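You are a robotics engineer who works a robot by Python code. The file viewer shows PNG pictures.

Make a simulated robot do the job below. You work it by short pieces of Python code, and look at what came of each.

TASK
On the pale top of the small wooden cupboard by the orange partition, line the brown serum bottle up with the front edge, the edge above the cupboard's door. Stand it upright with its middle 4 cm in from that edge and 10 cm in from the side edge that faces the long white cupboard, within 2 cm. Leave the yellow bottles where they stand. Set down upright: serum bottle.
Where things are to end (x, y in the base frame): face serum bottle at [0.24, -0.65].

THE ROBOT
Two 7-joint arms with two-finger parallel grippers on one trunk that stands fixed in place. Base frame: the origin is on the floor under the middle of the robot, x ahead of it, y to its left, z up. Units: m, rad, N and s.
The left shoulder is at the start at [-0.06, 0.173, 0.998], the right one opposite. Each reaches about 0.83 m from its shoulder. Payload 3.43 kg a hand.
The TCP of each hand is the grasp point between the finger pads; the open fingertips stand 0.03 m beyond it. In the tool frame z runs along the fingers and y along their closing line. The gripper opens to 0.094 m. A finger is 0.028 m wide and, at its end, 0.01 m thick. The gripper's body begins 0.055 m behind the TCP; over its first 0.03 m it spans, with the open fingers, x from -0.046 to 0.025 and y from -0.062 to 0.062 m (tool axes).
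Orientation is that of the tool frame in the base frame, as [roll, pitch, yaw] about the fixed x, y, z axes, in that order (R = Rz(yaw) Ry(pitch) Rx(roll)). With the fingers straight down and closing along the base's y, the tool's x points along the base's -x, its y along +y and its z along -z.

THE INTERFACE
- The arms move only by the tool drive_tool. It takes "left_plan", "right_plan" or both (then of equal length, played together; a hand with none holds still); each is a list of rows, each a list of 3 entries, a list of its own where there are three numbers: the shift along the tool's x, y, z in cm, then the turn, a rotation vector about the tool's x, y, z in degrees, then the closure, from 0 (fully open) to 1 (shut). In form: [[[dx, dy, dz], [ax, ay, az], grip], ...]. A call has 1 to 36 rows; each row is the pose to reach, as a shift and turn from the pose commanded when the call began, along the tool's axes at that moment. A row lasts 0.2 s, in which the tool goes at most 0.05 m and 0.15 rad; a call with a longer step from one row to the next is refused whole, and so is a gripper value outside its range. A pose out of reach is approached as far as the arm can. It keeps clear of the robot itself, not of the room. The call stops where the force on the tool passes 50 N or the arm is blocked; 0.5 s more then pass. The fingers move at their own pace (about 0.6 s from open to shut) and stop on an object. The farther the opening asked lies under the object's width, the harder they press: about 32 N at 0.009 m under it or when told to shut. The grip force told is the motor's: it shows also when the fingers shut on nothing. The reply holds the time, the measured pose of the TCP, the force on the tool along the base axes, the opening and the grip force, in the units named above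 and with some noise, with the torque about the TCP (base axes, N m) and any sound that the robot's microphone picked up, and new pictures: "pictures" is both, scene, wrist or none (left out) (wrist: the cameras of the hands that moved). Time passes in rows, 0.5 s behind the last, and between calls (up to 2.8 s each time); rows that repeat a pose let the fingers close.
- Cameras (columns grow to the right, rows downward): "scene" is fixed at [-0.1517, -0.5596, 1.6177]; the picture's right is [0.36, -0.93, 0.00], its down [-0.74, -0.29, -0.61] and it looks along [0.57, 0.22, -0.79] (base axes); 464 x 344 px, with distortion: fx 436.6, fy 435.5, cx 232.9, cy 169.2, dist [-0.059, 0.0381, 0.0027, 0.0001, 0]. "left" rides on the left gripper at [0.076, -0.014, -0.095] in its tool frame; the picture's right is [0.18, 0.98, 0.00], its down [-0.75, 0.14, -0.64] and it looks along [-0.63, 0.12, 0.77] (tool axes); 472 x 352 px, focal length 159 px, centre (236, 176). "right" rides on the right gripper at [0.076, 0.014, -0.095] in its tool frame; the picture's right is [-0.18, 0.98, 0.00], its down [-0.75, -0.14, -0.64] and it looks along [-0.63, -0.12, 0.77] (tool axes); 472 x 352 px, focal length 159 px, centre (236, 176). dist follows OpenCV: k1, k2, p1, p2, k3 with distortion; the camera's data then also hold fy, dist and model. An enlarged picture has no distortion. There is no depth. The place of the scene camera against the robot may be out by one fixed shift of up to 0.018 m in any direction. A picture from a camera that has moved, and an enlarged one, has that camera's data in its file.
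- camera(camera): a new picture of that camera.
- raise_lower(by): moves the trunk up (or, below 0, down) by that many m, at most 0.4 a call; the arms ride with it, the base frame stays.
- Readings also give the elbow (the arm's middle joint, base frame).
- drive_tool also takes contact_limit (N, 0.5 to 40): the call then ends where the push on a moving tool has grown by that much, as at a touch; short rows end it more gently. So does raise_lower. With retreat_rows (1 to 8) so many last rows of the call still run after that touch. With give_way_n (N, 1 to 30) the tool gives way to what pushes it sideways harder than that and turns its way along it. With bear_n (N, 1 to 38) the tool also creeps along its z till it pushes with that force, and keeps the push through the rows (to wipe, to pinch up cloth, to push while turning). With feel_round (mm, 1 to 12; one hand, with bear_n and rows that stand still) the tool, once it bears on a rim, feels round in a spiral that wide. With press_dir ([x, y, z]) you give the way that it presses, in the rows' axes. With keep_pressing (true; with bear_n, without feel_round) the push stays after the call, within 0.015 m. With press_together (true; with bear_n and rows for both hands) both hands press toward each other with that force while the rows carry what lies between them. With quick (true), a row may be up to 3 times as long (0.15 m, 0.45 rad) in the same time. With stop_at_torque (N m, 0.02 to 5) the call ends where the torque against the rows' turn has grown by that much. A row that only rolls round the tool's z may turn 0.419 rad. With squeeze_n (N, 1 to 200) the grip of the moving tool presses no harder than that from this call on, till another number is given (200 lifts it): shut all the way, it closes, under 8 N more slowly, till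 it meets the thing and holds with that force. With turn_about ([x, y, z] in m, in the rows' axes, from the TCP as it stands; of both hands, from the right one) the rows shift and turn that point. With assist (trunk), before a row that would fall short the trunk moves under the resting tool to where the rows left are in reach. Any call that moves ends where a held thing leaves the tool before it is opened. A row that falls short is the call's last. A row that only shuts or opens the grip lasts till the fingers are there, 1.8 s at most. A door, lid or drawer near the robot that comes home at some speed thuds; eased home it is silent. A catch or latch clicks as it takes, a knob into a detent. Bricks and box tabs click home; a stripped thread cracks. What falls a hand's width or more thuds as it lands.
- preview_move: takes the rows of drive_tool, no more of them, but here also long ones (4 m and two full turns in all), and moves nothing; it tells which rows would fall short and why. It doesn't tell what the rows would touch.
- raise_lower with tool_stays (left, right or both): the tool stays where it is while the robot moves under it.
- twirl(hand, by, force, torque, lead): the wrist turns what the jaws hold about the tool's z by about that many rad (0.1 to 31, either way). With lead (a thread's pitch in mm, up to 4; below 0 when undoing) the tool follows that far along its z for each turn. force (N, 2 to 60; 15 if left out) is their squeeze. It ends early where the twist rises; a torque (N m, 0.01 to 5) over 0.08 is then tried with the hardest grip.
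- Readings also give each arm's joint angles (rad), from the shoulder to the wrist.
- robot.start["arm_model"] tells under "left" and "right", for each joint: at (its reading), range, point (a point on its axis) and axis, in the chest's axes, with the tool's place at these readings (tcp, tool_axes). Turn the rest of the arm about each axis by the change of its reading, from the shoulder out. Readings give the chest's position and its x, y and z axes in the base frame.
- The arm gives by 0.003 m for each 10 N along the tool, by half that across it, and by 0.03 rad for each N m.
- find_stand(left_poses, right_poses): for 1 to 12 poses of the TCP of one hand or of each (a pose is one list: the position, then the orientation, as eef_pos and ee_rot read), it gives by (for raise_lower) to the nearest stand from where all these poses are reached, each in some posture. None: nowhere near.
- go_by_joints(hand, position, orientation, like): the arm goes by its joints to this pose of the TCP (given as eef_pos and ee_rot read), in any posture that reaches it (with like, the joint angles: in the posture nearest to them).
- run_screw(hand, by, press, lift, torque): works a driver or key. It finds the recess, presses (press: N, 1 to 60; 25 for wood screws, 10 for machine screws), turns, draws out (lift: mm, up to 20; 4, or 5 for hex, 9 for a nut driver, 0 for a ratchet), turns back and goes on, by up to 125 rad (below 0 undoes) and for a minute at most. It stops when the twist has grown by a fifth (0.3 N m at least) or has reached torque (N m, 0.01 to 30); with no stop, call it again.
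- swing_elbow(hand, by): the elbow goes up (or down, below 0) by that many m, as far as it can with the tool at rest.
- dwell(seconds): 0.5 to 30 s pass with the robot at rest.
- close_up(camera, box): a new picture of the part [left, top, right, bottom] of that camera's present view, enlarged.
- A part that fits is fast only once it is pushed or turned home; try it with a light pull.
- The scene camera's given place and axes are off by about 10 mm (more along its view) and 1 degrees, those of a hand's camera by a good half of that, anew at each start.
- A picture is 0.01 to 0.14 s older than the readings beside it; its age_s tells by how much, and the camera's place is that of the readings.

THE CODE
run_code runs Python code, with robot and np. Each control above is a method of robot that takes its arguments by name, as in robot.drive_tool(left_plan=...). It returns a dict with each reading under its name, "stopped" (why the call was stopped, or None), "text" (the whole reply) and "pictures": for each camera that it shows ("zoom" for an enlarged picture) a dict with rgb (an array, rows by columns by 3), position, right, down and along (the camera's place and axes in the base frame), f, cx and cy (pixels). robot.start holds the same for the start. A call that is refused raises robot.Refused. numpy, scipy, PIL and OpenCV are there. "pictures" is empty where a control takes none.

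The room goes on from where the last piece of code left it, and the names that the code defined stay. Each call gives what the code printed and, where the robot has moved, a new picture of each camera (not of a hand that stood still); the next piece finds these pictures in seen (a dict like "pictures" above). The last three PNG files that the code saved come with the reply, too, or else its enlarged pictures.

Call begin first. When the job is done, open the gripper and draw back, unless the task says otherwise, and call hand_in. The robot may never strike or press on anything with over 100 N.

Request:
begin()

```text
The code runs in /workdir/runs/start0.
time: 0.0
left_eef_pos: [0.364, -0.0029, 1.0486]
left_ee_rot: [-3.141, 0.001, -3.141]
left_force: [0.9, -0.6, -0.2]
left_moment: [0.01, -0.02, -0.01]
left_width: 0.094
left_grip_force: 0.2
left_joint angles: [-0.663, 0.449, -0.059, 1.374, -0.351, 1.408, 0.654]
left_elbow: [0.1182, 0.1717, 1.2688]
right_eef_pos: [0.0577, -0.5252, 1.0777]
right_ee_rot: [3.14, 0.0, -3.141]
right_force: [-0.6, -0.6, -1.1]
right_moment: [-0.03, 0.0, 0.02]
right_width: 0.0942
right_grip_force: 0.0
right_joint angles: [0.906, -0.271, -0.25, 1.672, -0.068, 1.353, -1.183]
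right_elbow: [-0.0519, -0.2465, 1.3122]
trunk travel left (down, up): [-0.275, 0.06]
chest position: [-0.089, 0.0001, 1.0021]
chest axes: [[0.9891, 0.0002, -0.1472], [-0.0002, 1.0, 0.0], [0.1472, 0.0, 0.9891]]
at 0 s; pictures: scene, right, left
```

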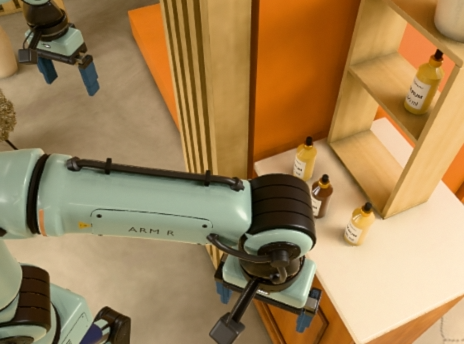

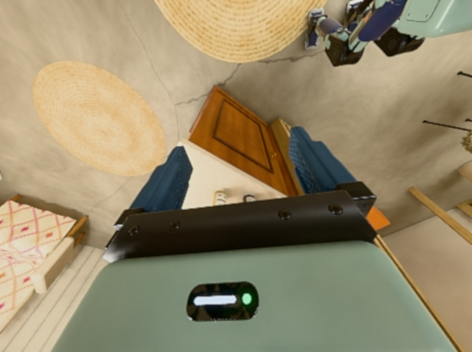

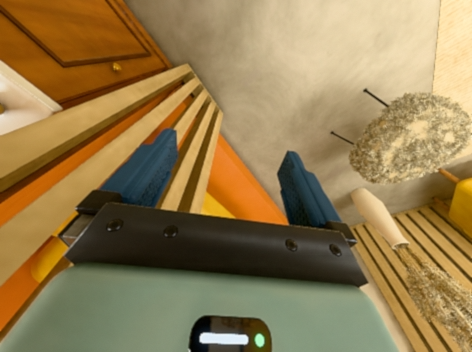

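```python
from PIL import Image
s=robot.start
print(s.keys())
for k,v in s['pictures'].items():
    print(k,{a:(b if a!='rgb' else b.shape) for a,b in v.items()})
print(s['arm_model'])
im=Image.fromarray(s['pictures']['scene']['rgb']); im.resize((464*3,344*3),Image.LANCZOS).save('a.png')
z=robot.close_up(camera='scene',box=[240,110,464,344])
Image.fromarray(z['pictures']['zoom']['rgb']).save('b.png')
print({a:(b if a!='rgb' else b.shape) for a,b in z['pictures']['zoom'].items()})
z2=robot.close_up(camera='scene',box=[280,130,390,255])
Image.fromarray(z2['pictures']['zoom']['rgb']).save('c.png')
```

```text
dict_keys(['stopped', 'text', 'time', 'left_eef_pos', 'left_ee_rot', 'left_force', 'left_moment', 'left_width', 'left_grip_force', 'left_joint angles', 'left_elbow', 'right_eef_pos', 'right_ee_rot', 'right_force', 'right_moment', 'right_width', 'right_grip_force', 'right_joint angles', 'right_elbow', 'trunk travel left (down, up)', 'chest position', 'chest axes', 'pictures', 'arm_model'])
scene {'position': array([-0.1517, -0.5596,  1.6177]), 'right': array([ 0.3618, -0.9322,  0.    ]), 'down': array([-0.7396, -0.2871, -0.6088]), 'along': array([ 0.5675,  0.2203, -0.7933]), 'f': 436.6, 'cx': 232.9, 'cy': 169.2, 'fy': 435.5, 'dist': array([-0.059 ,  0.0381,  0.0027,  0.0001,  0.    ]), 'model': 'radial', 'age_s': 0.052, 'rgb': (344, 464, 3)}
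right {'position': array([-0.0191, -0.5109,  1.1762]), 'right': array([ 1.851e-01,  9.827e-01, -2.000e-04]), 'down': array([ 0.7536, -0.1417,  0.642 ]), 'along': array([ 0.6308, -0.1189, -0.7667]), 'f': 159.0, 'cx': 236.0, 'cy': 176.0, 'age_s': 0.036, 'rgb': (352, 472, 3)}
left {'position': array([ 0.2876, -0.0159,  1.1418]), 'right': array([-1.858e-01,  9.826e-01, -8.000e-04]), 'down': array([0.7541, 0.1431, 0.641 ]), 'along': array([ 0.63  ,  0.1185, -0.7675]), 'f': 159.0, 'cx': 236.0, 'cy': 176.0, 'age_s': 0.029, 'rgb': (352, 472, 3)}
{'left': {'at': [-0.66288, 0.44872, -0.05917, 1.37323, -0.34994, 1.40866, 0.65485], 'range': [[-2.25147, 2.25147], [-1.46608, 2.05949], [-2.56563, 2.56563], [0.03491, 2.56563], [-2.86234, 2.86234], [-2.00713, 2.00713], [-3.00197, 3.00197]], 'point': [[0.03, 0.1192, -0.1485], [0.03, 0.1734, 0.0], [0.0631, 0.1791, 0.0907], [0.1667, 0.17, 0.2941], [0.2494, 0.1192, 0.3241], [0.4109, -0.0025, 0.3151], [0.4212, -0.0025, 0.2459]], 'axis': [[0.0, 0.3429, 0.9394], [0.6153, 0.7405, -0.2703], [-0.342, -0.0582, -0.9379], [0.5723, 0.7788, -0.257], [-0.798, 0.6011, 0.0445], [0.6024, 0.7931, 0.0896], [-0.1472, 0.0, 0.9891]], 'slides': [False, False, False, False, False, False, False], 'tcp': [0.4411, -0.0025, 0.1124], 'tool_axes': [[-0.9891, 0.0, -0.1472], [0.0, 1.0, 0.0], [0.1472, 0.0, -0.9891]]}, 'right': {'at': [0.906, -0.27018, -0.24993, 1.67255, -0.06824, 1.35211, -1.18386], 'range': [[-2.25147, 2.25147], [-1.46608, 2.05949], [-2.56563, 2.56563], [0.03491, 2.56563], [-2.86234, 2.86234], [-2.00713, 2.00713], [-3.00197, 3.00197]], 'point': [[0.03, -0.1192, -0.1485], [0.03, -0.1734, 0.0], [0.0141, -0.1863, 0.0945], [-0.0096, -0.2491, 0.3129], [0.0237, -0.3432, 0.3319], [0.1039, -0.5262, 0.2995], [0.1142, -0.5262, 0.2303]], 'axis': [[0.0, 0.3429, -0.9394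], [0.7871, 0.5795, 0.2115], [-0.1647, -0.1331, 0.9773], [0.9096, 0.3627, 0.2027], [0.3962, -0.9041, -0.1603], [0.916, 0.3773, 0.1363], [0.1472, -0.0002, -0.9891]], 'slides': [False, False, False, False, False, False, False], 'tcp': [0.1341, -0.5262, 0.0967], 'tool_axes': [[-0.9891, 0.0, -0.1472], [0.0001, 1.0, -0.0002], [0.1472, -0.0002, -0.9891]]}}
{'position': array([-0.1517, -0.5596,  1.6177]), 'right': array([ 0.3618, -0.9322,  0.    ]), 'down': array([-0.7396, -0.2871, -0.6088]), 'along': array([ 0.5675,  0.2203, -0.7933]), 'f': 637.7, 'cx': 114.2, 'cy': 88.4, 'age_s': 0.052, 'rgb': (348, 464, 3)}
at 0 s; pictures: a.png, b.png, c.png
```

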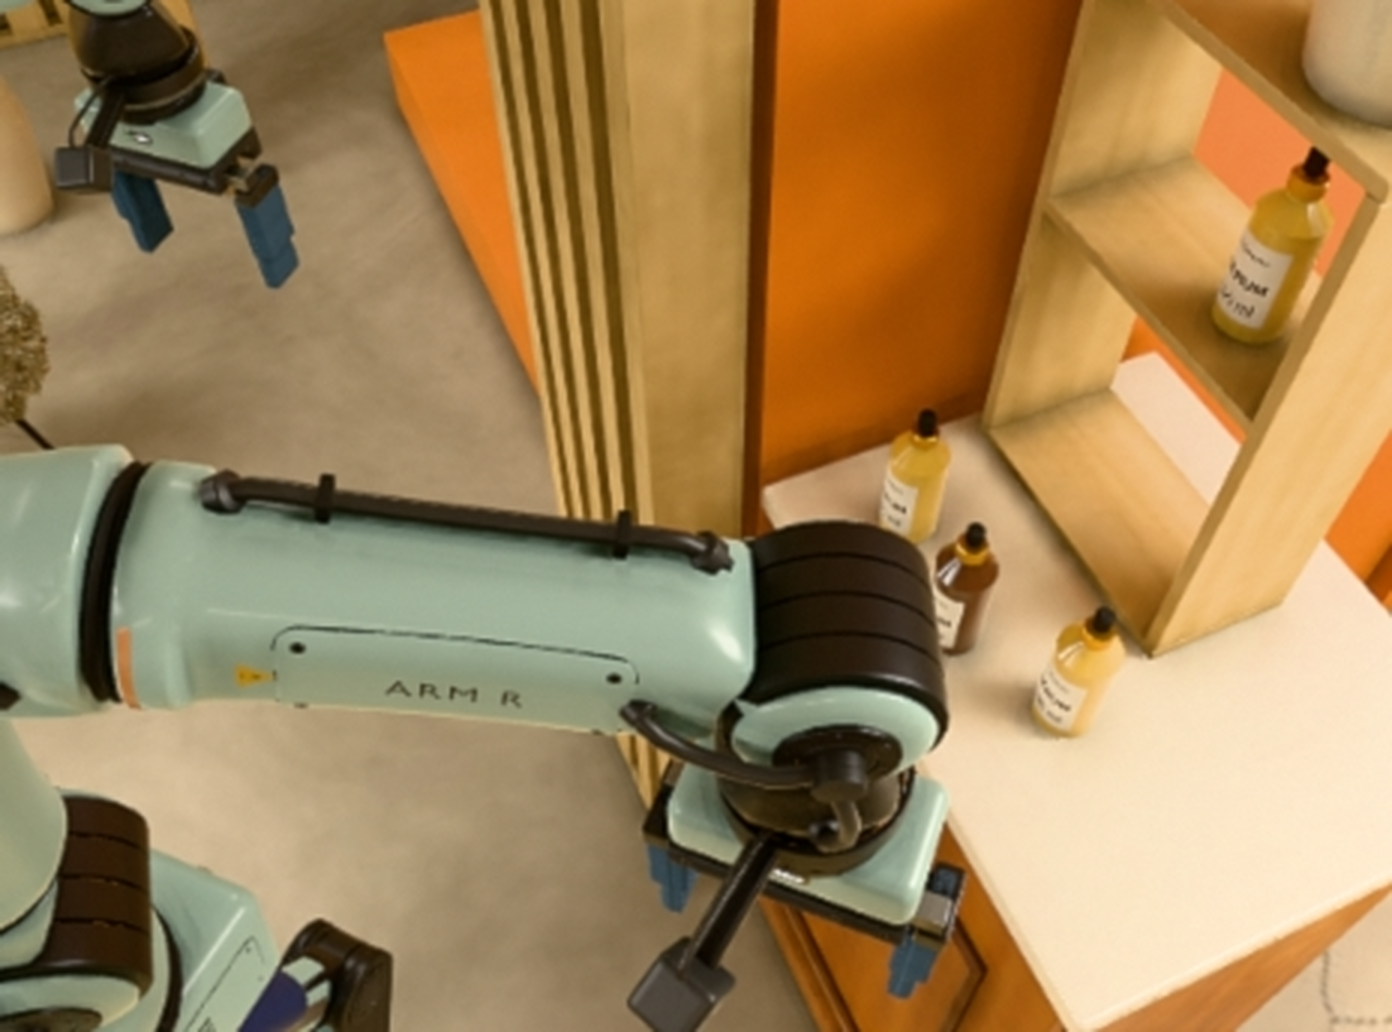

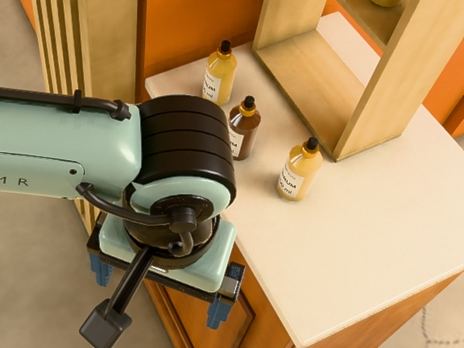

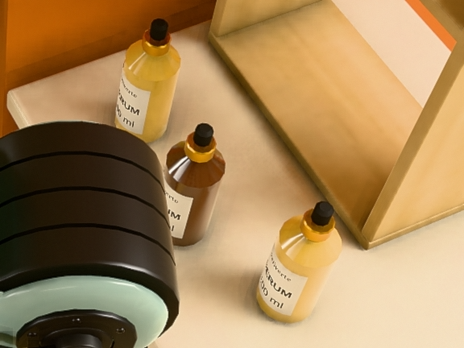

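```python
import cv2
from scipy.spatial.transform import Rotation as Rot
def ray(c,u,v):
    if 'dist' in c:
        K=np.array([[c['f'],0,c['cx']],[0,c.get('fy',c['f']),c['cy']],[0,0,1]])
        p=cv2.undistortPoints(np.array([[[u,v]]],float),K,np.array(c['dist']))[0,0]
    else:
        p=[(u-c['cx'])/c['f'],(v-c['cy'])/c['f']]
    d=p[0]*np.array(c['right'])+p[1]*np.array(c['down'])+np.array(c['along'])
    return np.array(c['position']),d/np.linalg.norm(d)
def onz(c,u,v,z):
    o,d=ray(c,u,v); return o+d*(z-o[2])/d[2]
def proj(c,P):
    P=np.array(P)-c['position']; q=np.array([P@c['right'],P@c['down'],P@c['along']])
    if 'dist' in c:
        K=np.array([[c['f'],0,c['cx']],[0,c.get('fy',c['f']),c['cy']],[0,0,1]])
        return cv2.projectPoints(q[None],np.zeros(3),np.zeros(3),K,np.array(c['dist']))[0].ravel()
    return np.array([c['cx']+c['f']*q[0]/q[2],c['cy']+c['f']*q[1]/q[2]])
def tri(rs):
    A=np.zeros((3,3));b=np.zeros(3)
    for o,d in rs:
        M=np.eye(3)-np.outer(d,d);A+=M;b+=M@o
    p=np.linalg.solve(A,b)
    return p,[float(np.linalg.norm(np.cross(p-o,d))) for o,d in rs]
np.set_printoptions(precision=4,suppress=True)
sc=s['pictures']['scene']; rc=s['pictures']['right']
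for z in [0.7,0.75,0.8,0.85,0.9]:
    print(z,[onz(sc,u,v,z)[:2] for u,v in [(255,163),(357,343),(463,295),(317,212),(353,240),(303,176)]])
print(tri([ray(sc,357.5,343),ray(rc,186,140)]))
```

```text
0.7 [array([ 0.5458, -0.3524]), array([ 0.1786, -0.7035]), array([ 0.3632, -0.902 ]), array([ 0.4556, -0.5466]), array([ 0.4106, -0.6461]), array([ 0.5504, -0.4842])]
0.75 [array([ 0.5078, -0.3636]), array([ 0.1606, -0.6957]), array([ 0.3351, -0.8833]), array([ 0.4225, -0.5473]), array([ 0.3799, -0.6414]), array([ 0.5121, -0.4883])]
0.8 [array([ 0.4698, -0.3749]), array([ 0.1426, -0.6878]), array([ 0.3071, -0.8647]), array([ 0.3894, -0.548 ]), array([ 0.3493, -0.6367]), array([ 0.4739, -0.4924])]
0.85 [array([ 0.4318, -0.3862]), array([ 0.1246, -0.68  ]), array([ 0.279, -0.846]), array([ 0.3563, -0.5487]), array([ 0.3187, -0.632 ]), array([ 0.4356, -0.4965])]
0.9 [array([ 0.3938, -0.3975]), array([ 0.1066, -0.6722]), array([ 0.251 , -0.8274]), array([ 0.3232, -0.5494]), array([ 0.288 , -0.6273]), array([ 0.3974, -0.5006])]
(array([ 0.1639, -0.6954,  0.7523]), [0.0036654409771827677, 0.0036654409771826615])
at 0 s; pictures: none, as the robot has not moved
```

```python
state={}
def upd(r):
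    state['r']=r; return r
upd(s)
def Rof(rot): return Rot.from_euler('xyz',rot).as_matrix()
cmd={'p':np.array(s['right_eef_pos']),'R':Rof(s['right_ee_rot']),'g':0.0}
def rows_to(p,R,g=None,step=0.03,astep=0.1,hold=0):
    p0,R0=cmd['p'],cmd['R']
    g=cmd['g'] if g is None else g
    dp=R0.T@(np.array(p)-p0); rv=Rot.from_matrix(R0.T@R).as_rotvec()
    n=int(max(1,np.ceil(np.linalg.norm(dp)/step),np.ceil(np.linalg.norm(rv)/astep)))
    rows=[[list(map(float,dp*100*i/n)),list(map(float,np.degrees(rv)*i/n)),float(g)] for i in range(1,n+1)]
    return rows+[rows[-1]]*hold
def brief(r):
    print('t',r['time'],'stopped',r['stopped'],'pos',r['right_eef_pos'],'rot',r['right_ee_rot'],'F',r['right_force'],'M',r['right_moment'],'w',r['right_width'],'gf',r['right_grip_force'],'\n  q',r['right_joint angles'],'elbow',r['right_elbow'],'chest',r.get('chest position'))
    for l in r['text'].split('\n'):
        if not l.startswith(('left_','right_','time','chest','trunk')): print('  >',l)
def move(p,R,g=None,step=0.03,astep=0.1,hold=0,**kw):
    rows=rows_to(p,R,g,step,astep,hold)
    r=upd(robot.drive_tool(right_plan=rows,**kw))
    if g is not None: cmd['g']=g
    if r['stopped'] is None and np.linalg.norm(np.array(r['right_eef_pos'])-p)<0.006:
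        cmd['p']=np.array(p,float);cmd['R']=R
    else:
        print('!! resync'); cmd['p']=np.array(r['right_eef_pos']);cmd['R']=Rof(r['right_ee_rot'])
    brief(r); return r
def prev(p,R,**kw):
    r=robot.preview_move(right_plan=rows_to(p,R,**kw)); print(r['text']); return r
def Rtool(yaw,tilt):
    # yaw: heading (deg) toward which the fingers tilt; camera is on the opposite side
    return Rot.from_euler('z',yaw,degrees=True).as_matrix()@Rot.from_euler('y',-tilt,degrees=True).as_matrix()@np.diag([-1.,1,-1])
print(Rtool(0,30))
for nm,uv in dict(shelfFR=(383,218),shelfFL=(329,142),shelfBR=(428,201)).items(): print(nm,onz(sc,*uv,0.75))
prev([0.03,-0.55,1.0],Rtool(-10,35))
```

```text
[[-0.866  0.     0.5  ]
 [ 0.     1.     0.   ]
 [-0.5    0.    -0.866]]
shelfFR [ 0.4621 -0.6951  0.75  ]
shelfFL [ 0.6457 -0.5223  0.75  ]
shelfBR [ 0.5491 -0.789   0.75  ]
every row is in reach
at 0 s; pictures: scene
```

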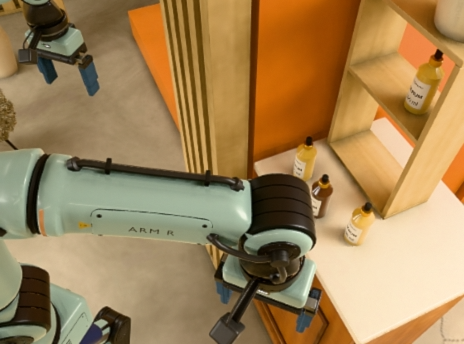

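```python
r=move([0.03,-0.55,1.02],Rtool(-10,30),hold=1)
```

```text
t 1.9 stopped None pos [0.0292, -0.5509, 1.0209] rot [-3.138, 0.525, 2.967] F [-0.4, -0.2, -0.2] M [0.0, -0.01, -0.05] w 0.0942 gf 0.0 
  q [0.794, -0.279, -0.733, 1.93, 0.55, 1.04, -1.682] elbow [-0.0744, -0.256, 1.3131] chest [-0.0889, 0.0001, 1.0021]
  > right joints allow a turn about the tool's z of: [4.887, -2.793]
at 2 s; pictures: scene, right
```

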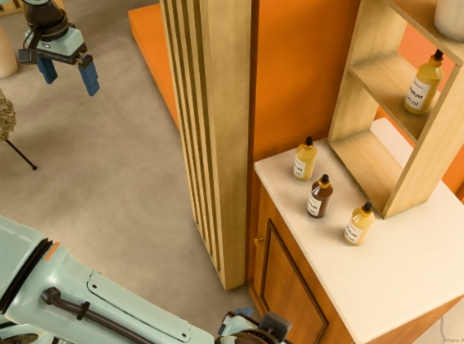

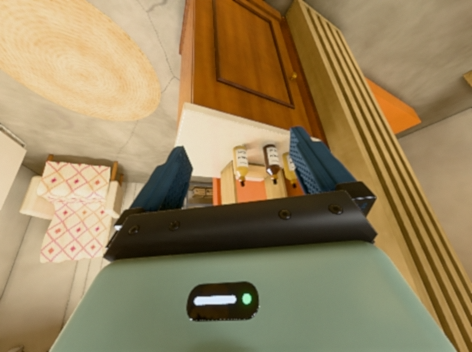

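```python
def zoom(cam,box,name,k=2):
    z=robot.close_up(camera=cam,box=box)['pictures']['zoom']
    im=Image.fromarray(z['rgb']); im=im.resize((im.width*k,im.height*k),Image.BICUBIC); im.save(name)
    z=dict(z); z['f']=z['f']*k; z['cx']=(z['cx']+0.5)*k-0.5; z['cy']=(z['cy']+0.5)*k-0.5; z['rgb']=np.array(im)
    return z
S1=seen['scene'];W1=seen['right']
zs1=zoom('scene',[240,125,400,245],'a.png')
zw1=zoom('right',[170,85,330,205],'b.png')
zs2=zoom('scene',[300,225,464,344],'c.png')
```

```text
at 2 s; pictures: a.png, b.png, c.png
```

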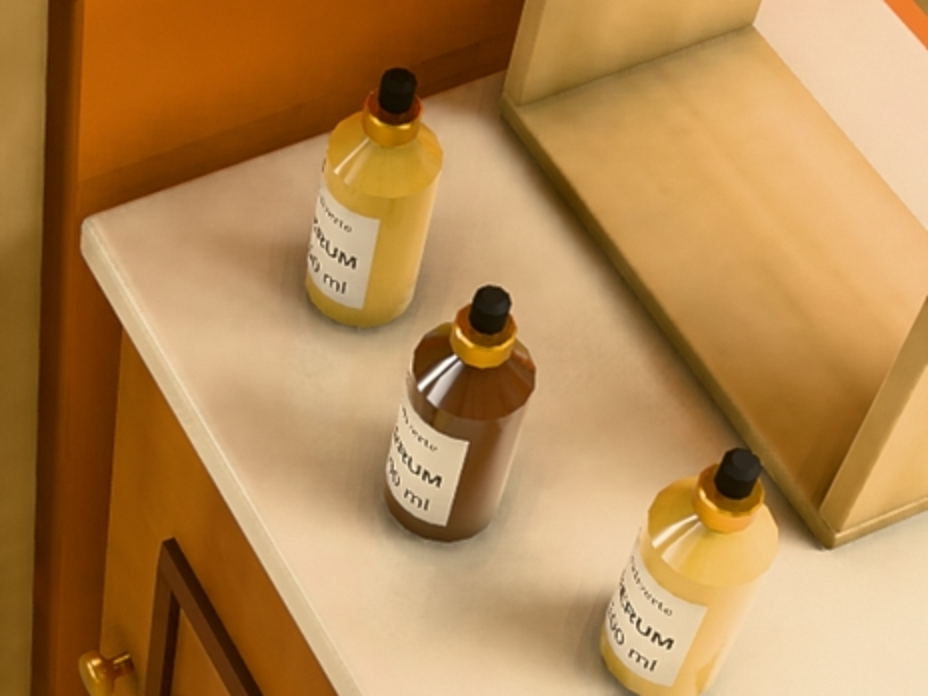

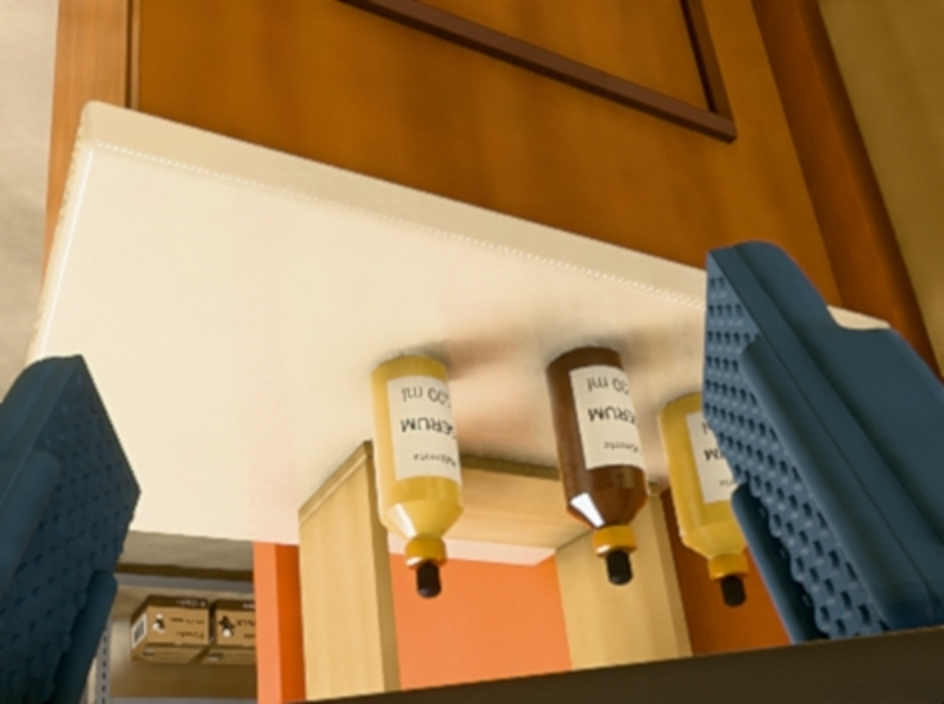

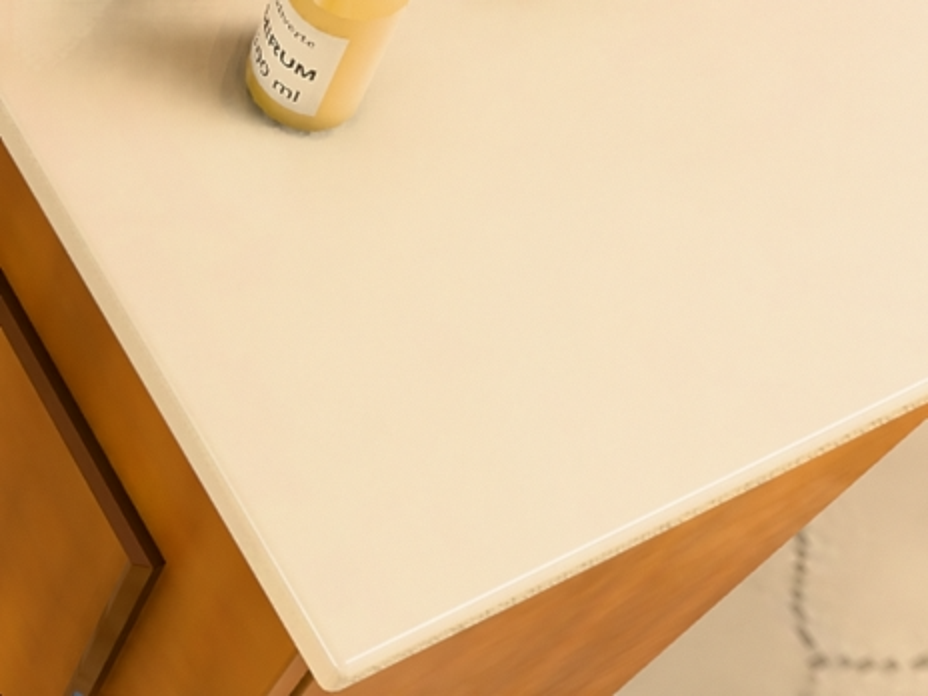

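```python
print('corner',tri([ray(zs2,340,668),ray(zw1,90,143)]))
print('brown top',tri([ray(zs1,492,297),ray(zw1,621,579)]))
print('y near top',tri([ray(zs1,741,459),ray(zw1,429,592)]))
print('y far top',tri([ray(zs1,399,78),ray(zw1,735,600)]))
print('shelf corner',tri([ray(zs1,831,548),ray(zw1,366,441)]))
prev([0.2,-0.62,0.98],Rtool(-10,15))
```

```text
corner (array([ 0.149 , -0.6918,  0.7986]), [0.002006756009687148, 0.0020067560096871896])
brown top (array([ 0.387 , -0.5433,  0.9344]), [0.0009994025340892558, 0.0009994025340894237])
y near top (array([ 0.3534, -0.6348,  0.9329]), [0.0007111866692172294, 0.0007111866692171])
y far top (array([ 0.4716, -0.4879,  0.9346]), [0.0009535553098694799, 0.0009535553098693245])
shelf corner (array([ 0.42  , -0.6854,  0.8068]), [0.0029915637331636123, 0.002991563733163484])
every row is in reach
at 2 s; pictures: scene
```

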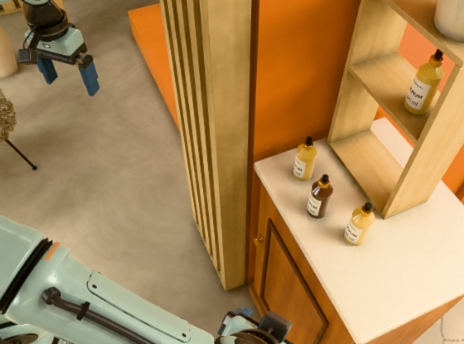

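```python
r=move([0.21,-0.66,1.0],Rtool(20,25),hold=2)
W2=robot.camera(camera='right')['pictures']['right']
zw2a=zoom('right',[130,0,290,120],'a.png')
zw2b=zoom('right',[170,90,330,210],'b.png')
```

```text
t 4.1 stopped None pos [0.2109, -0.6609, 1.0006] rot [-3.141, 0.434, -2.795] F [0.7, -0.2, -0.3] M [0.0, 0.04, 0.01] w 0.0942 gf 0.1 
  q [0.82, 0.452, -0.679, 0.97, 0.794, 1.517, -1.792] elbow [0.071, -0.3955, 1.1955] chest [-0.0891, 0.0002, 1.0021]
  > right joints allow a turn about the tool's z of: [4.887, -1.222]
at 4 s; pictures: scene, right, a.png, b.png
```

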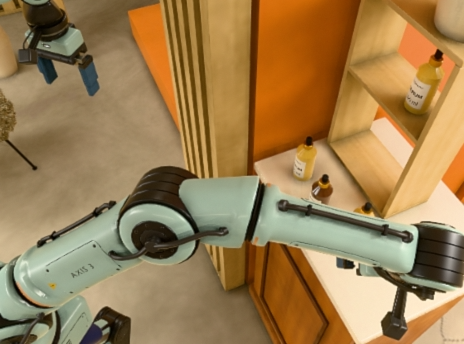

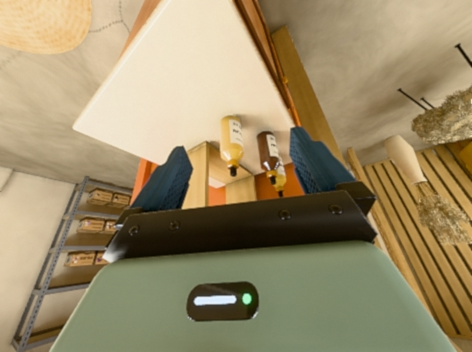

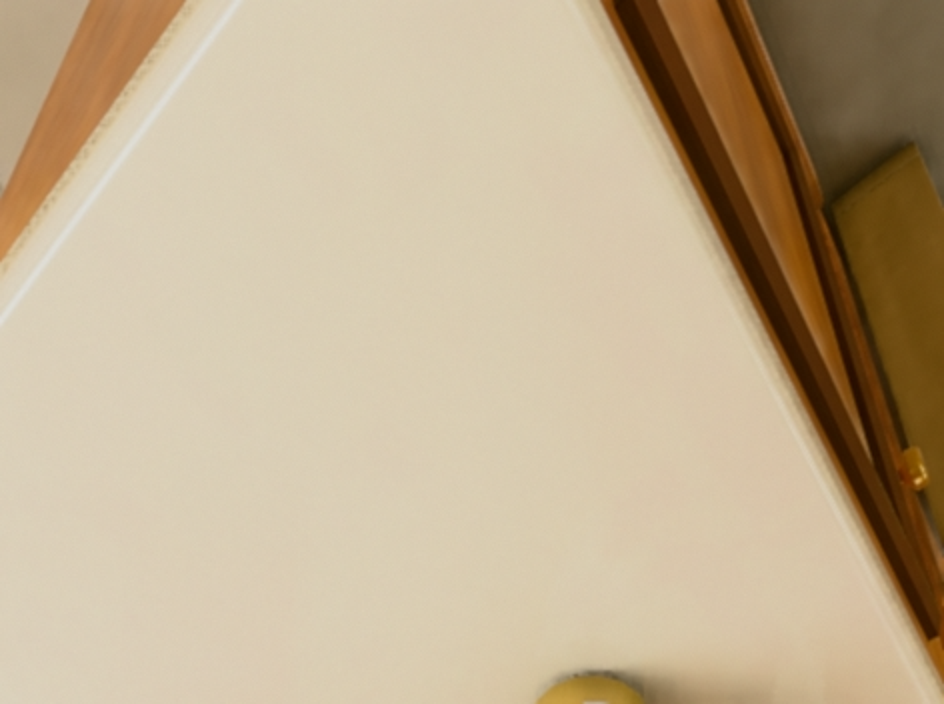

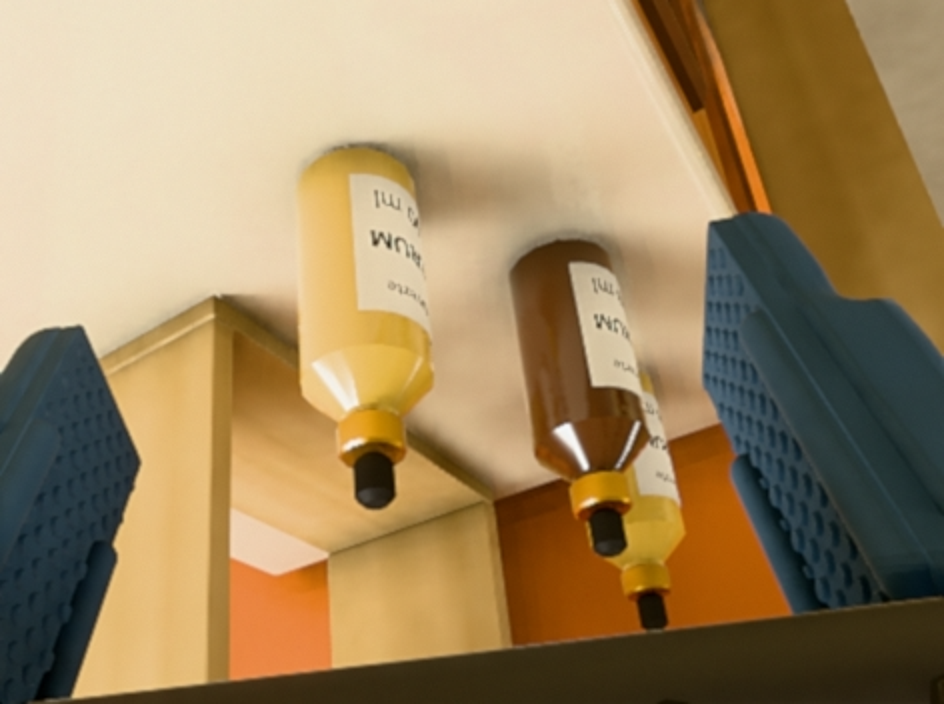

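```python
print('brown top',tri([ray(zw2b,610,547),ray(zw1,621,579)]),tri([ray(zw2b,610,547),ray(zs1,492,297)]))
print('y near top',tri([ray(zw2b,376,497),ray(zw1,429,592)]),tri([ray(zw2b,376,497),ray(zs1,741,459)]))
print('shelf corner',tri([ray(zw2b,216,295),ray(zw1,366,441)]),tri([ray(zw2b,216,295),ray(zs1,831,548)]))
def line(P):
    P=np.array(P)[:,:2]; c=P.mean(0); d=np.linalg.svd(P-c)[2][0]; return c,d
def inter(l1,l2):
    t=np.linalg.solve(np.array([l1[1],-l2[1]]).T,l2[0]-l1[0]); return l1[0]+t[0]*l1[1]
for z in [0.79,0.80,0.81]:
  for nm,c,F,Sd in [('w2',zw2a,[(588,0),(936,690)],[(222,0),(0,305)]),('w1',zw1,[(90,140),(700,301)],[(88,143),(30,358)]),('sc',zs2,[(335,672),(0,105)],[(335,672),(927,388)])]:
    lf=line([onz(c,*p,z) for p in F]); ls=line([onz(c,*p,z) for p in Sd])
    C=inter(lf,ls); df=lf[1]*np.sign(lf[1][0]); ds=ls[1]*np.sign(ls[1][0])
    print(z,nm,C,np.degrees(np.arctan2(df[1],df[0])).round(1),np.degrees(np.arctan2(ds[1],ds[0])).round(1),'target',C+0.1*df+0.04*ds)
```

```text
brown top (array([ 0.3919, -0.5428,  0.9325]), [0.0006903871029652993, 0.0006903871029651822]) (array([ 0.388 , -0.5445,  0.9332]), [0.00027211383469752674, 0.0002721138346976873])
y near top (array([ 0.3543, -0.6345,  0.9322]), [0.0006204068087244503, 0.0006204068087243534]) (array([ 0.3535, -0.6352,  0.9321]), [0.0003469100628117877, 0.0003469100628118174])
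shelf corner (array([ 0.4189, -0.6826,  0.8074]), [0.0009436985940043026, 0.0009436985940042982]) (array([ 0.4144, -0.6852,  0.8112]), [0.0023235387035995675, 0.002323538703599599])
0.79 w2 [ 0.1479 -0.6881] 44.2 -45.2 target [ 0.2478 -0.6468]
0.79 w1 [ 0.1564 -0.6955] 43.9 -46.4 target [ 0.2561 -0.6552]
0.79 sc [ 0.1487 -0.6933] 44.7 -45.7 target [ 0.2477 -0.6515]
0.8 w2 [ 0.1462 -0.688 ] 44.2 -45.2 target [ 0.2461 -0.6467]
0.8 w1 [ 0.1479 -0.689 ] 43.9 -46.4 target [ 0.2475 -0.6486]
0.8 sc [ 0.1451 -0.6917] 44.7 -45.7 target [ 0.2441 -0.6499]
0.81 w2 [ 0.1445 -0.6878] 44.2 -45.2 target [ 0.2444 -0.6465]
0.81 w1 [ 0.1393 -0.6825] 43.9 -46.4 target [ 0.239  -0.6421]
0.81 sc [ 0.1415 -0.69  ] 44.7 -45.7 target [ 0.2405 -0.6483]
at 4 s; pictures: none, as the robot has not moved
```

```python
C=np.array([0.146,-0.689]); a=np.radians(44.3); df=np.array([np.cos(a),np.sin(a)]); ds=np.array([np.sin(a),-np.cos(a)])
def loc(p): return np.array([(np.array(p)[:2]-C)@df,(np.array(p)[:2]-C)@ds])
def wor(al,inn,z): return np.r_[C+al*df+inn*ds,z]
B=np.array([0.390,-0.5435])
print('brown',loc(B),'yn',loc([0.354,-0.635]),'yf',loc([0.472,-0.488]),'shelf',loc([0.418,-0.684]))
for uv in [(222,290),(245,285),(190,215)]:
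    p=onz(S1,*uv,0); print('post',p,loc(p))
def axis_hit(c,u,v,B):
    o,d=ray(c,u,v); t=((B-o[:2])@d[:2])/(d[:2]@d[:2]); p=o+t*d; return round(float(np.cross(d[:2]/np.linalg.norm(d[:2]),p[:2]-B)),4),round(float(p[2]),4)
for uv in [(511,275),(535,452),(649,430),(571,490),(631,482),(590,525),(624,520)]: print(uv,axis_hit(zw2b,*uv,B))
for uv in [(546,372),(567,508),(648,496),(592,540),(633,536)]: print(uv,axis_hit(zw1,*uv,B))
Rg=Rtool(-45.7,55)
print(prev(wor(0.2,-0.1,0.98),Rg)['text'])
def pose(p,R): return list(map(float,p))+list(map(float,Rot.from_matrix(R).as_euler('xyz')))
print(robot.find_stand(right_poses=[pose(wor(0.276,-0.05,0.94),Rg),pose(wor(0.276,0.064,0.86),Rg),pose(wor(0.1,0.04,0.86),Rg),pose(wor(0.1,-0.05,0.94),Rg)])['text'])
```

```text
brown [0.2762 0.0663] yn [0.1866 0.1066] yf [0.3737 0.0838] shelf [0.1982 0.1864]
post [ 0.4413 -0.2842  0.    ] [ 0.4941 -0.0834]
post [ 0.4926 -0.36    0.    ] [0.4778 0.0065]
post [ 0.7052 -0.0279  0.    ] [ 0.8619 -0.0826]
(511, 275) (-0.0193, 0.8048)
(535, 452) (-0.0211, 0.8896)
(649, 430) (0.0216, 0.8899)
(571, 490) (-0.0103, 0.9077)
(631, 482) (0.0115, 0.909)
(590, 525) (-0.0058, 0.9228)
(624, 520) (0.0064, 0.9232)
(546, 372) (-0.0187, 0.8083)
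(567, 508) (-0.0198, 0.8907)
(648, 496) (0.0221, 0.8923)
(592, 540) (-0.0099, 0.9104)
(633, 536) (0.0109, 0.9121)
every row is in reach
every row is in reach
by: 0.0
at 4 s; pictures: scene
```

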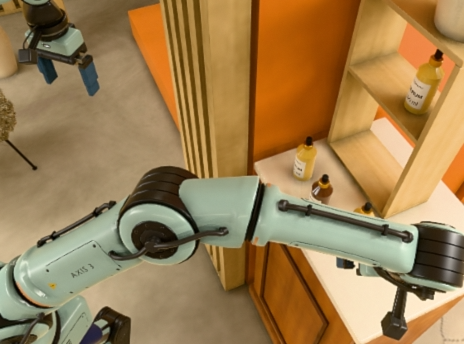

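```python
r=move(wor(0.18,-0.09,0.99),Rg,astep=0.09)
r=move(wor(0.276,-0.035,0.93),Rg,step=0.02,hold=2)
W3=robot.camera(camera='right')['pictures']['right']
zw3=zoom('right',[140,60,340,210],'a.png')
```

```text
t 7.6 stopped None pos [0.2101, -0.4993, 0.9907] rot [-3.134, 0.962, 2.349] F [0.0, 0.6, 0.6] M [0.0, 0.02, -0.01] w 0.0942 gf 0.2 
  q [-0.305, -0.576, -0.803, 2.445, 0.972, -0.6, -1.356] elbow [-0.1642, -0.3368, 1.2588] chest [-0.089, 0.0001, 1.0021]
  > right joints allow a turn about the tool's z of: [5.061, -4.189]
t 9.8 stopped None pos [0.3181, -0.4726, 0.9285] rot [-3.134, 0.962, 2.349] F [-0.1, 0.3, 0.1] M [-0.04, 0.02, 0.0] w 0.0942 gf 0.1 
  q [-0.775, 0.14, -1.353, 2.297, 0.449, -0.508, -0.347] elbow [0.0475, -0.2712, 1.2902] chest [-0.0888, 0.0003, 1.0023]
  > right joints allow a turn about the tool's z of: [3.491, -5.411]
at 10 s; pictures: scene, right, a.png
```

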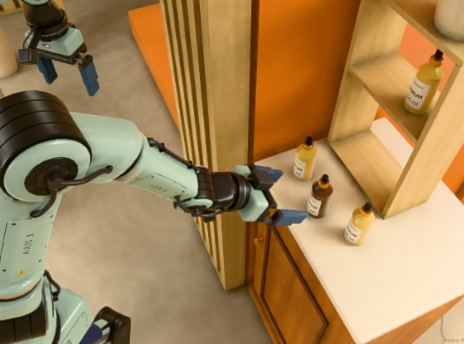

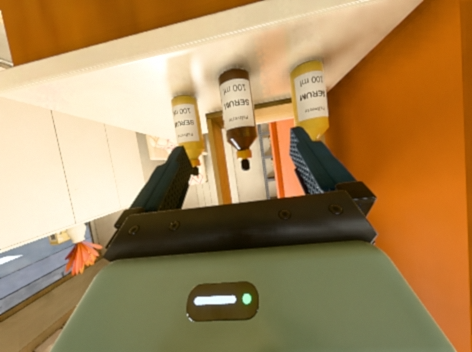

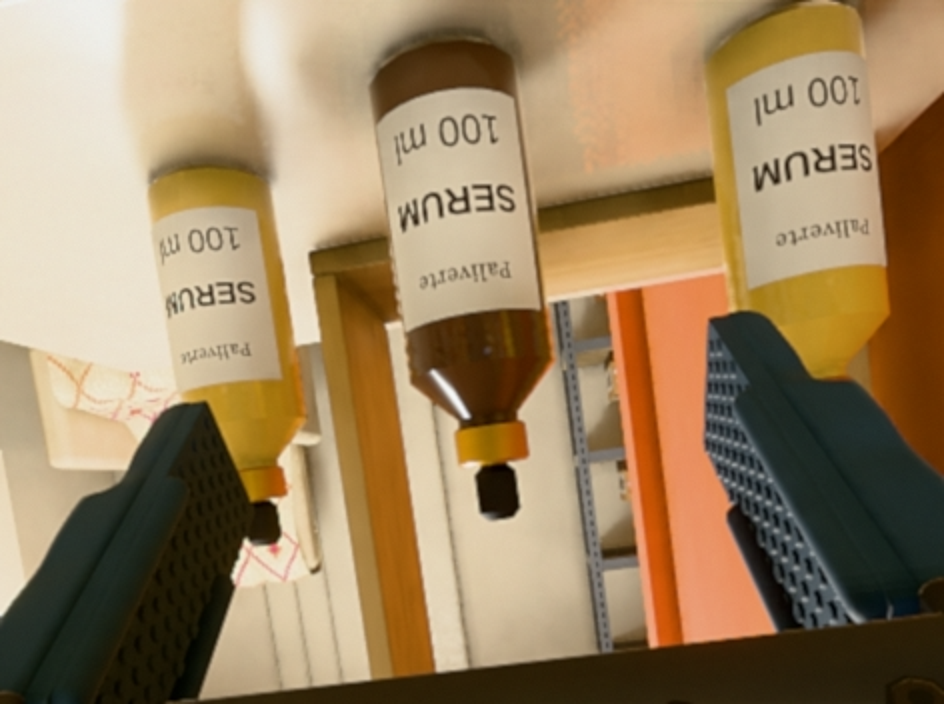

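```python
for rs in [[ray(zw3,501,518),ray(zw2b,610,547)],[ray(zw3,501,518),ray(zs1,492,297)],[ray(zw3,501,518),ray(zw2b,610,547),ray(zs1,492,297),ray(zw1,621,579)]]:
    p,e=tri(rs); print(p,loc(p),e)
for uv in [(371,88),(516,62),(411,378),(553,357),(457,445),(527,438)]: print(uv,axis_hit(zw3,*uv,B))
for uv in [(10,68),(270,0),(150,42)]: print(loc(onz(W3,*uv,0.803)))
print('fingertips',[proj(W3,np.array(r['right_eef_pos'])+Rof(r['right_ee_rot'])@np.array([0,y,0.03])) for y in (-0.047,0.047)])
```

```text
[ 0.3906 -0.5433  0.9335] [0.2768 0.0665] [0.001133560605796929, 0.0011335606057967572]
[ 0.3892 -0.5433  0.9336] [0.2758 0.0656] [0.001668502076848314, 0.0016685020768484019]
[ 0.3895 -0.5433  0.9334] [0.276  0.0658] [0.0016505163182977374, 0.0009475000890589207, 0.0017231429051209953, 0.0009343052983892864]
(371, 88) (-0.0181, 0.8079)
(516, 62) (0.0234, 0.8087)
(411, 378) (-0.0193, 0.8899)
(553, 357) (0.0225, 0.8905)
(457, 445) (-0.0088, 0.9112)
(527, 438) (0.0119, 0.9123)
[ 0.076  -0.0205]
[ 0.3182 -0.0199]
[ 0.2116 -0.0103]
fingertips [array([187.1844, 158.8157]), array([288.2911, 142.2786])]
at 10 s; pictures: none, as the robot has not moved
```

```python
Rg=Rtool(-45.7,60)
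r=move(wor(0.2755,-0.005,0.885),Rg,g=0.2,step=0.015,hold=2)
r=move(wor(0.2755,0.066,0.862),Rg,step=0.008,hold=2,contact_limit=4)
zs=zoom('scene',[260,140,380,230],'a.png')
```

```text
t 11.0 stopped None pos [0.3385, -0.4955, 0.885] rot [3.141, 1.043, 2.341] F [-0.1, 0.6, 0.7] M [0.0, 0.03, 0.01] w 0.0749 gf 0.0 
  q [-0.309, 0.391, -1.009, 2.231, 0.147, -0.667, 0.094] elbow [0.1212, -0.2599, 1.2507] chest [-0.089, -0.0, 1.0023]
  > right joints allow a turn about the tool's z of: [3.316, -5.236]
t 14.6 stopped None pos [0.3902, -0.5453, 0.8635] rot [3.141, 1.044, 2.344] F [0.3, -0.9, -0.3] M [-0.05, 0.02, 0.0] w 0.0749 gf 0.2 
  q [-0.08, 0.555, -0.874, 1.946, 0.052, -0.552, 0.241] elbow [0.1639, -0.2741, 1.2097] chest [-0.0889, 0.0001, 1.0023]
  > right joints allow a turn about the tool's z of: [5.585, -5.411]
at 15 s; pictures: scene, right, a.png
```

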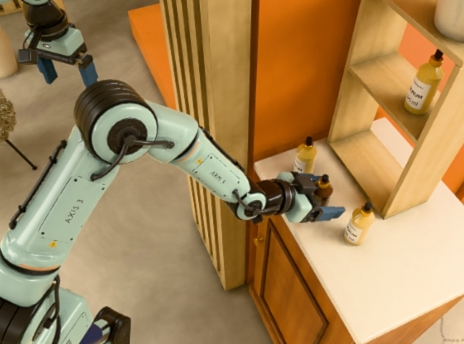

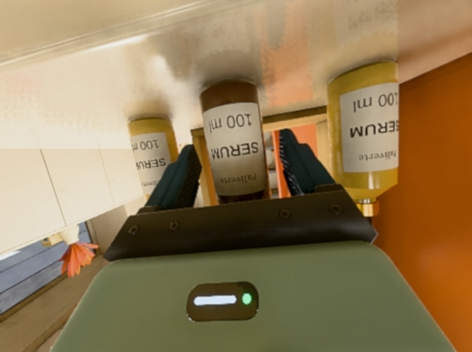

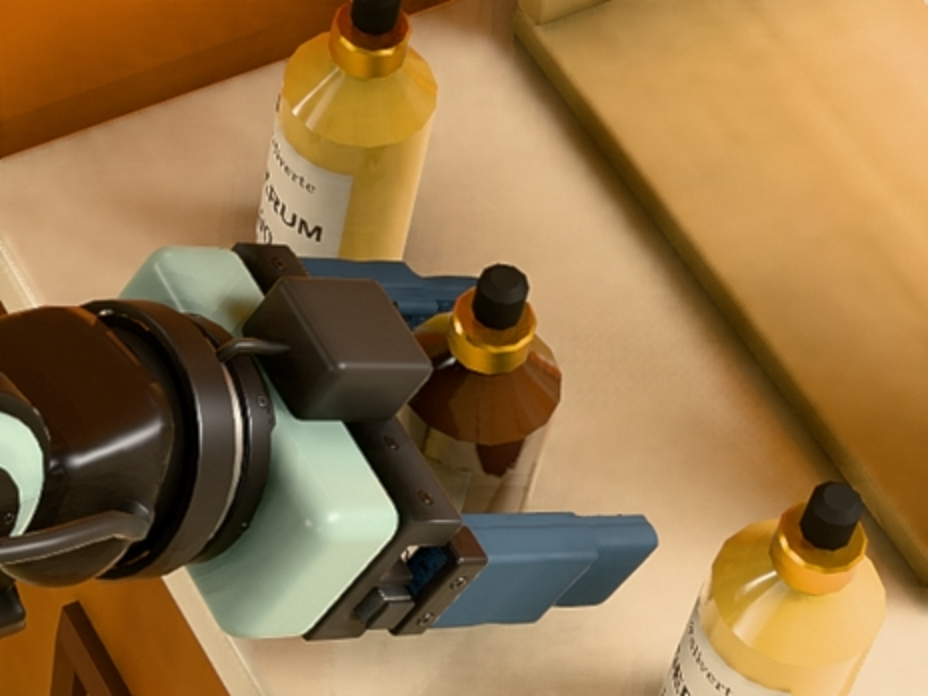

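```python
r=move(cmd['p'],Rg,g=0.42,hold=1)
r=move(cmd['p'],Rg,g=1.0,hold=5,squeeze_n=20)
pg=np.array(r['right_eef_pos'])
W4=robot.camera(camera='right')['pictures']['right']
```

```text
t 15.4 stopped None pos [0.3902, -0.5452, 0.8633] rot [-3.135, 1.051, 2.349] F [0.0, -0.7, 0.5] M [-0.02, -0.04, -0.01] w 0.0549 gf 0.1 
  q [-0.082, 0.56, -0.878, 1.95, 0.058, -0.565, 0.237] elbow [0.1661, -0.2749, 1.2084] chest [-0.0889, 0.0001, 1.0023]
  > right joints allow a turn about the tool's z of: [5.585, -5.411]
t 17.2 stopped None pos [0.3902, -0.5451, 0.8633] rot [-3.132, 1.053, 2.352] F [0.2, 1.1, -0.2] M [0.02, 0.0, -0.01] w 0.0477 gf 18.8 
  q [-0.082, 0.56, -0.878, 1.95, 0.059, -0.565, 0.237] elbow [0.1661, -0.2749, 1.2084] chest [-0.0889, 0.0001, 1.0023]
  > right joints allow a turn about the tool's z of: [5.585, -5.411]
at 17 s; pictures: scene, right
```

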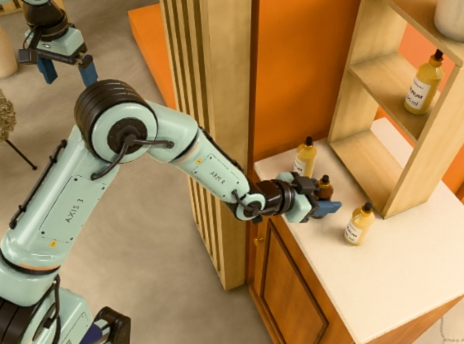

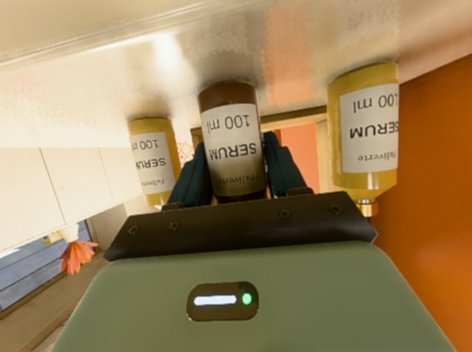

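```python
r=upd(robot.dwell(seconds=1.0)); brief(r)
zw=zoom('right',[160,70,320,215],'a.png')
zs=zoom('scene',[285,160,365,230],'b.png')
```

```text
t 18.2 stopped None pos [0.3902, -0.5451, 0.8633] rot [-3.133, 1.053, 2.352] F [0.1, -0.1, 0.8] M [-0.03, 0.0, 0.0] w 0.0477 gf 19.1 
  q [-0.082, 0.56, -0.878, 1.95, 0.059, -0.565, 0.237] elbow [0.1661, -0.2749, 1.2084] chest [-0.0889, 0.0001, 1.0023]
at 18 s; pictures: scene, a.png, b.png
```

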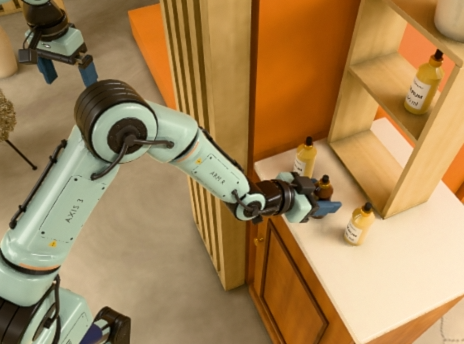

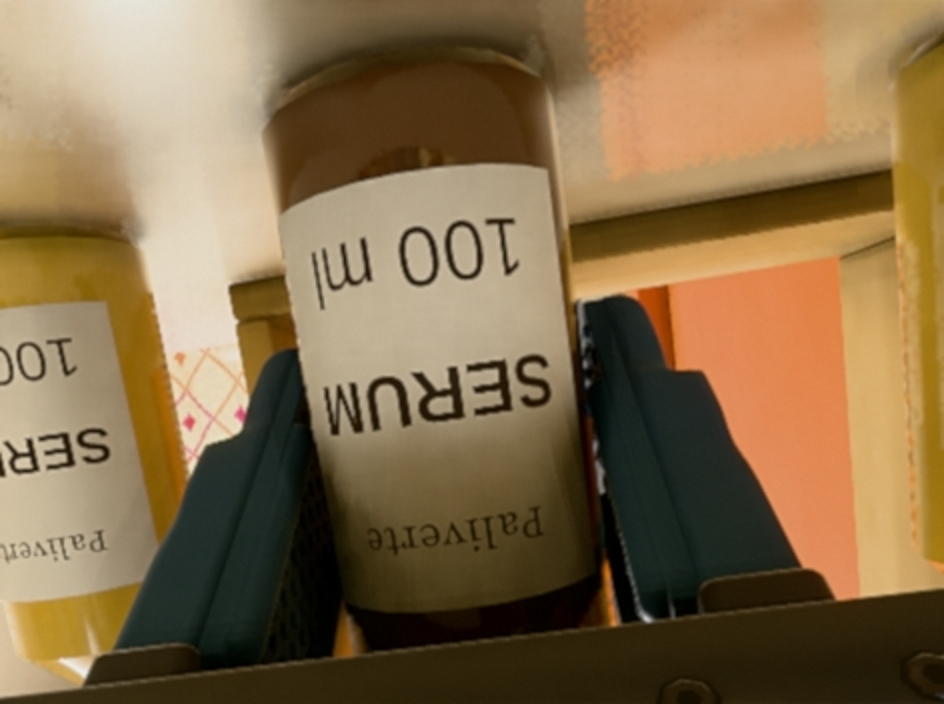

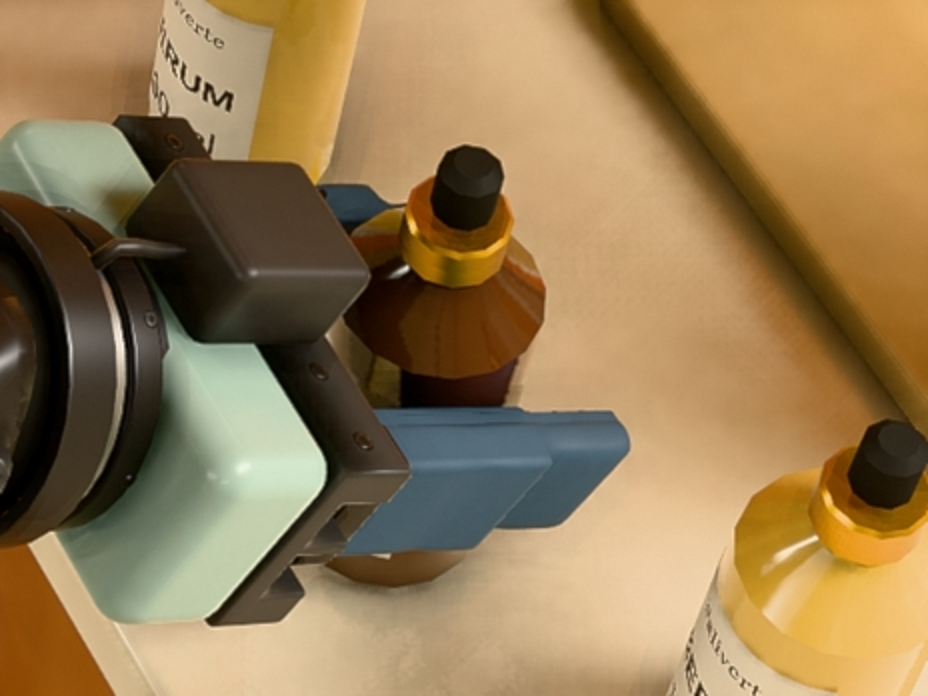

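```python
r=move(wor(0.2755,0.066,0.892),Rg,step=0.006,hold=4)
zw=zoom('right',[160,70,320,215],'a.png')
```

```text
t 20.3 stopped None pos [0.3883, -0.5445, 0.8916] rot [-3.133, 1.053, 2.352] F [0.0, -1.4, -0.9] M [0.03, 0.0, -0.01] w 0.0477 gf 18.7 
  q [-0.145, 0.483, -0.923, 1.957, 0.07, -0.503, 0.185] elbow [0.152, -0.2683, 1.228] chest [-0.0889, -0.0, 1.0023]
  > right joints allow a turn about the tool's z of: [5.76, -5.585]
at 20 s; pictures: scene, right, a.png
```

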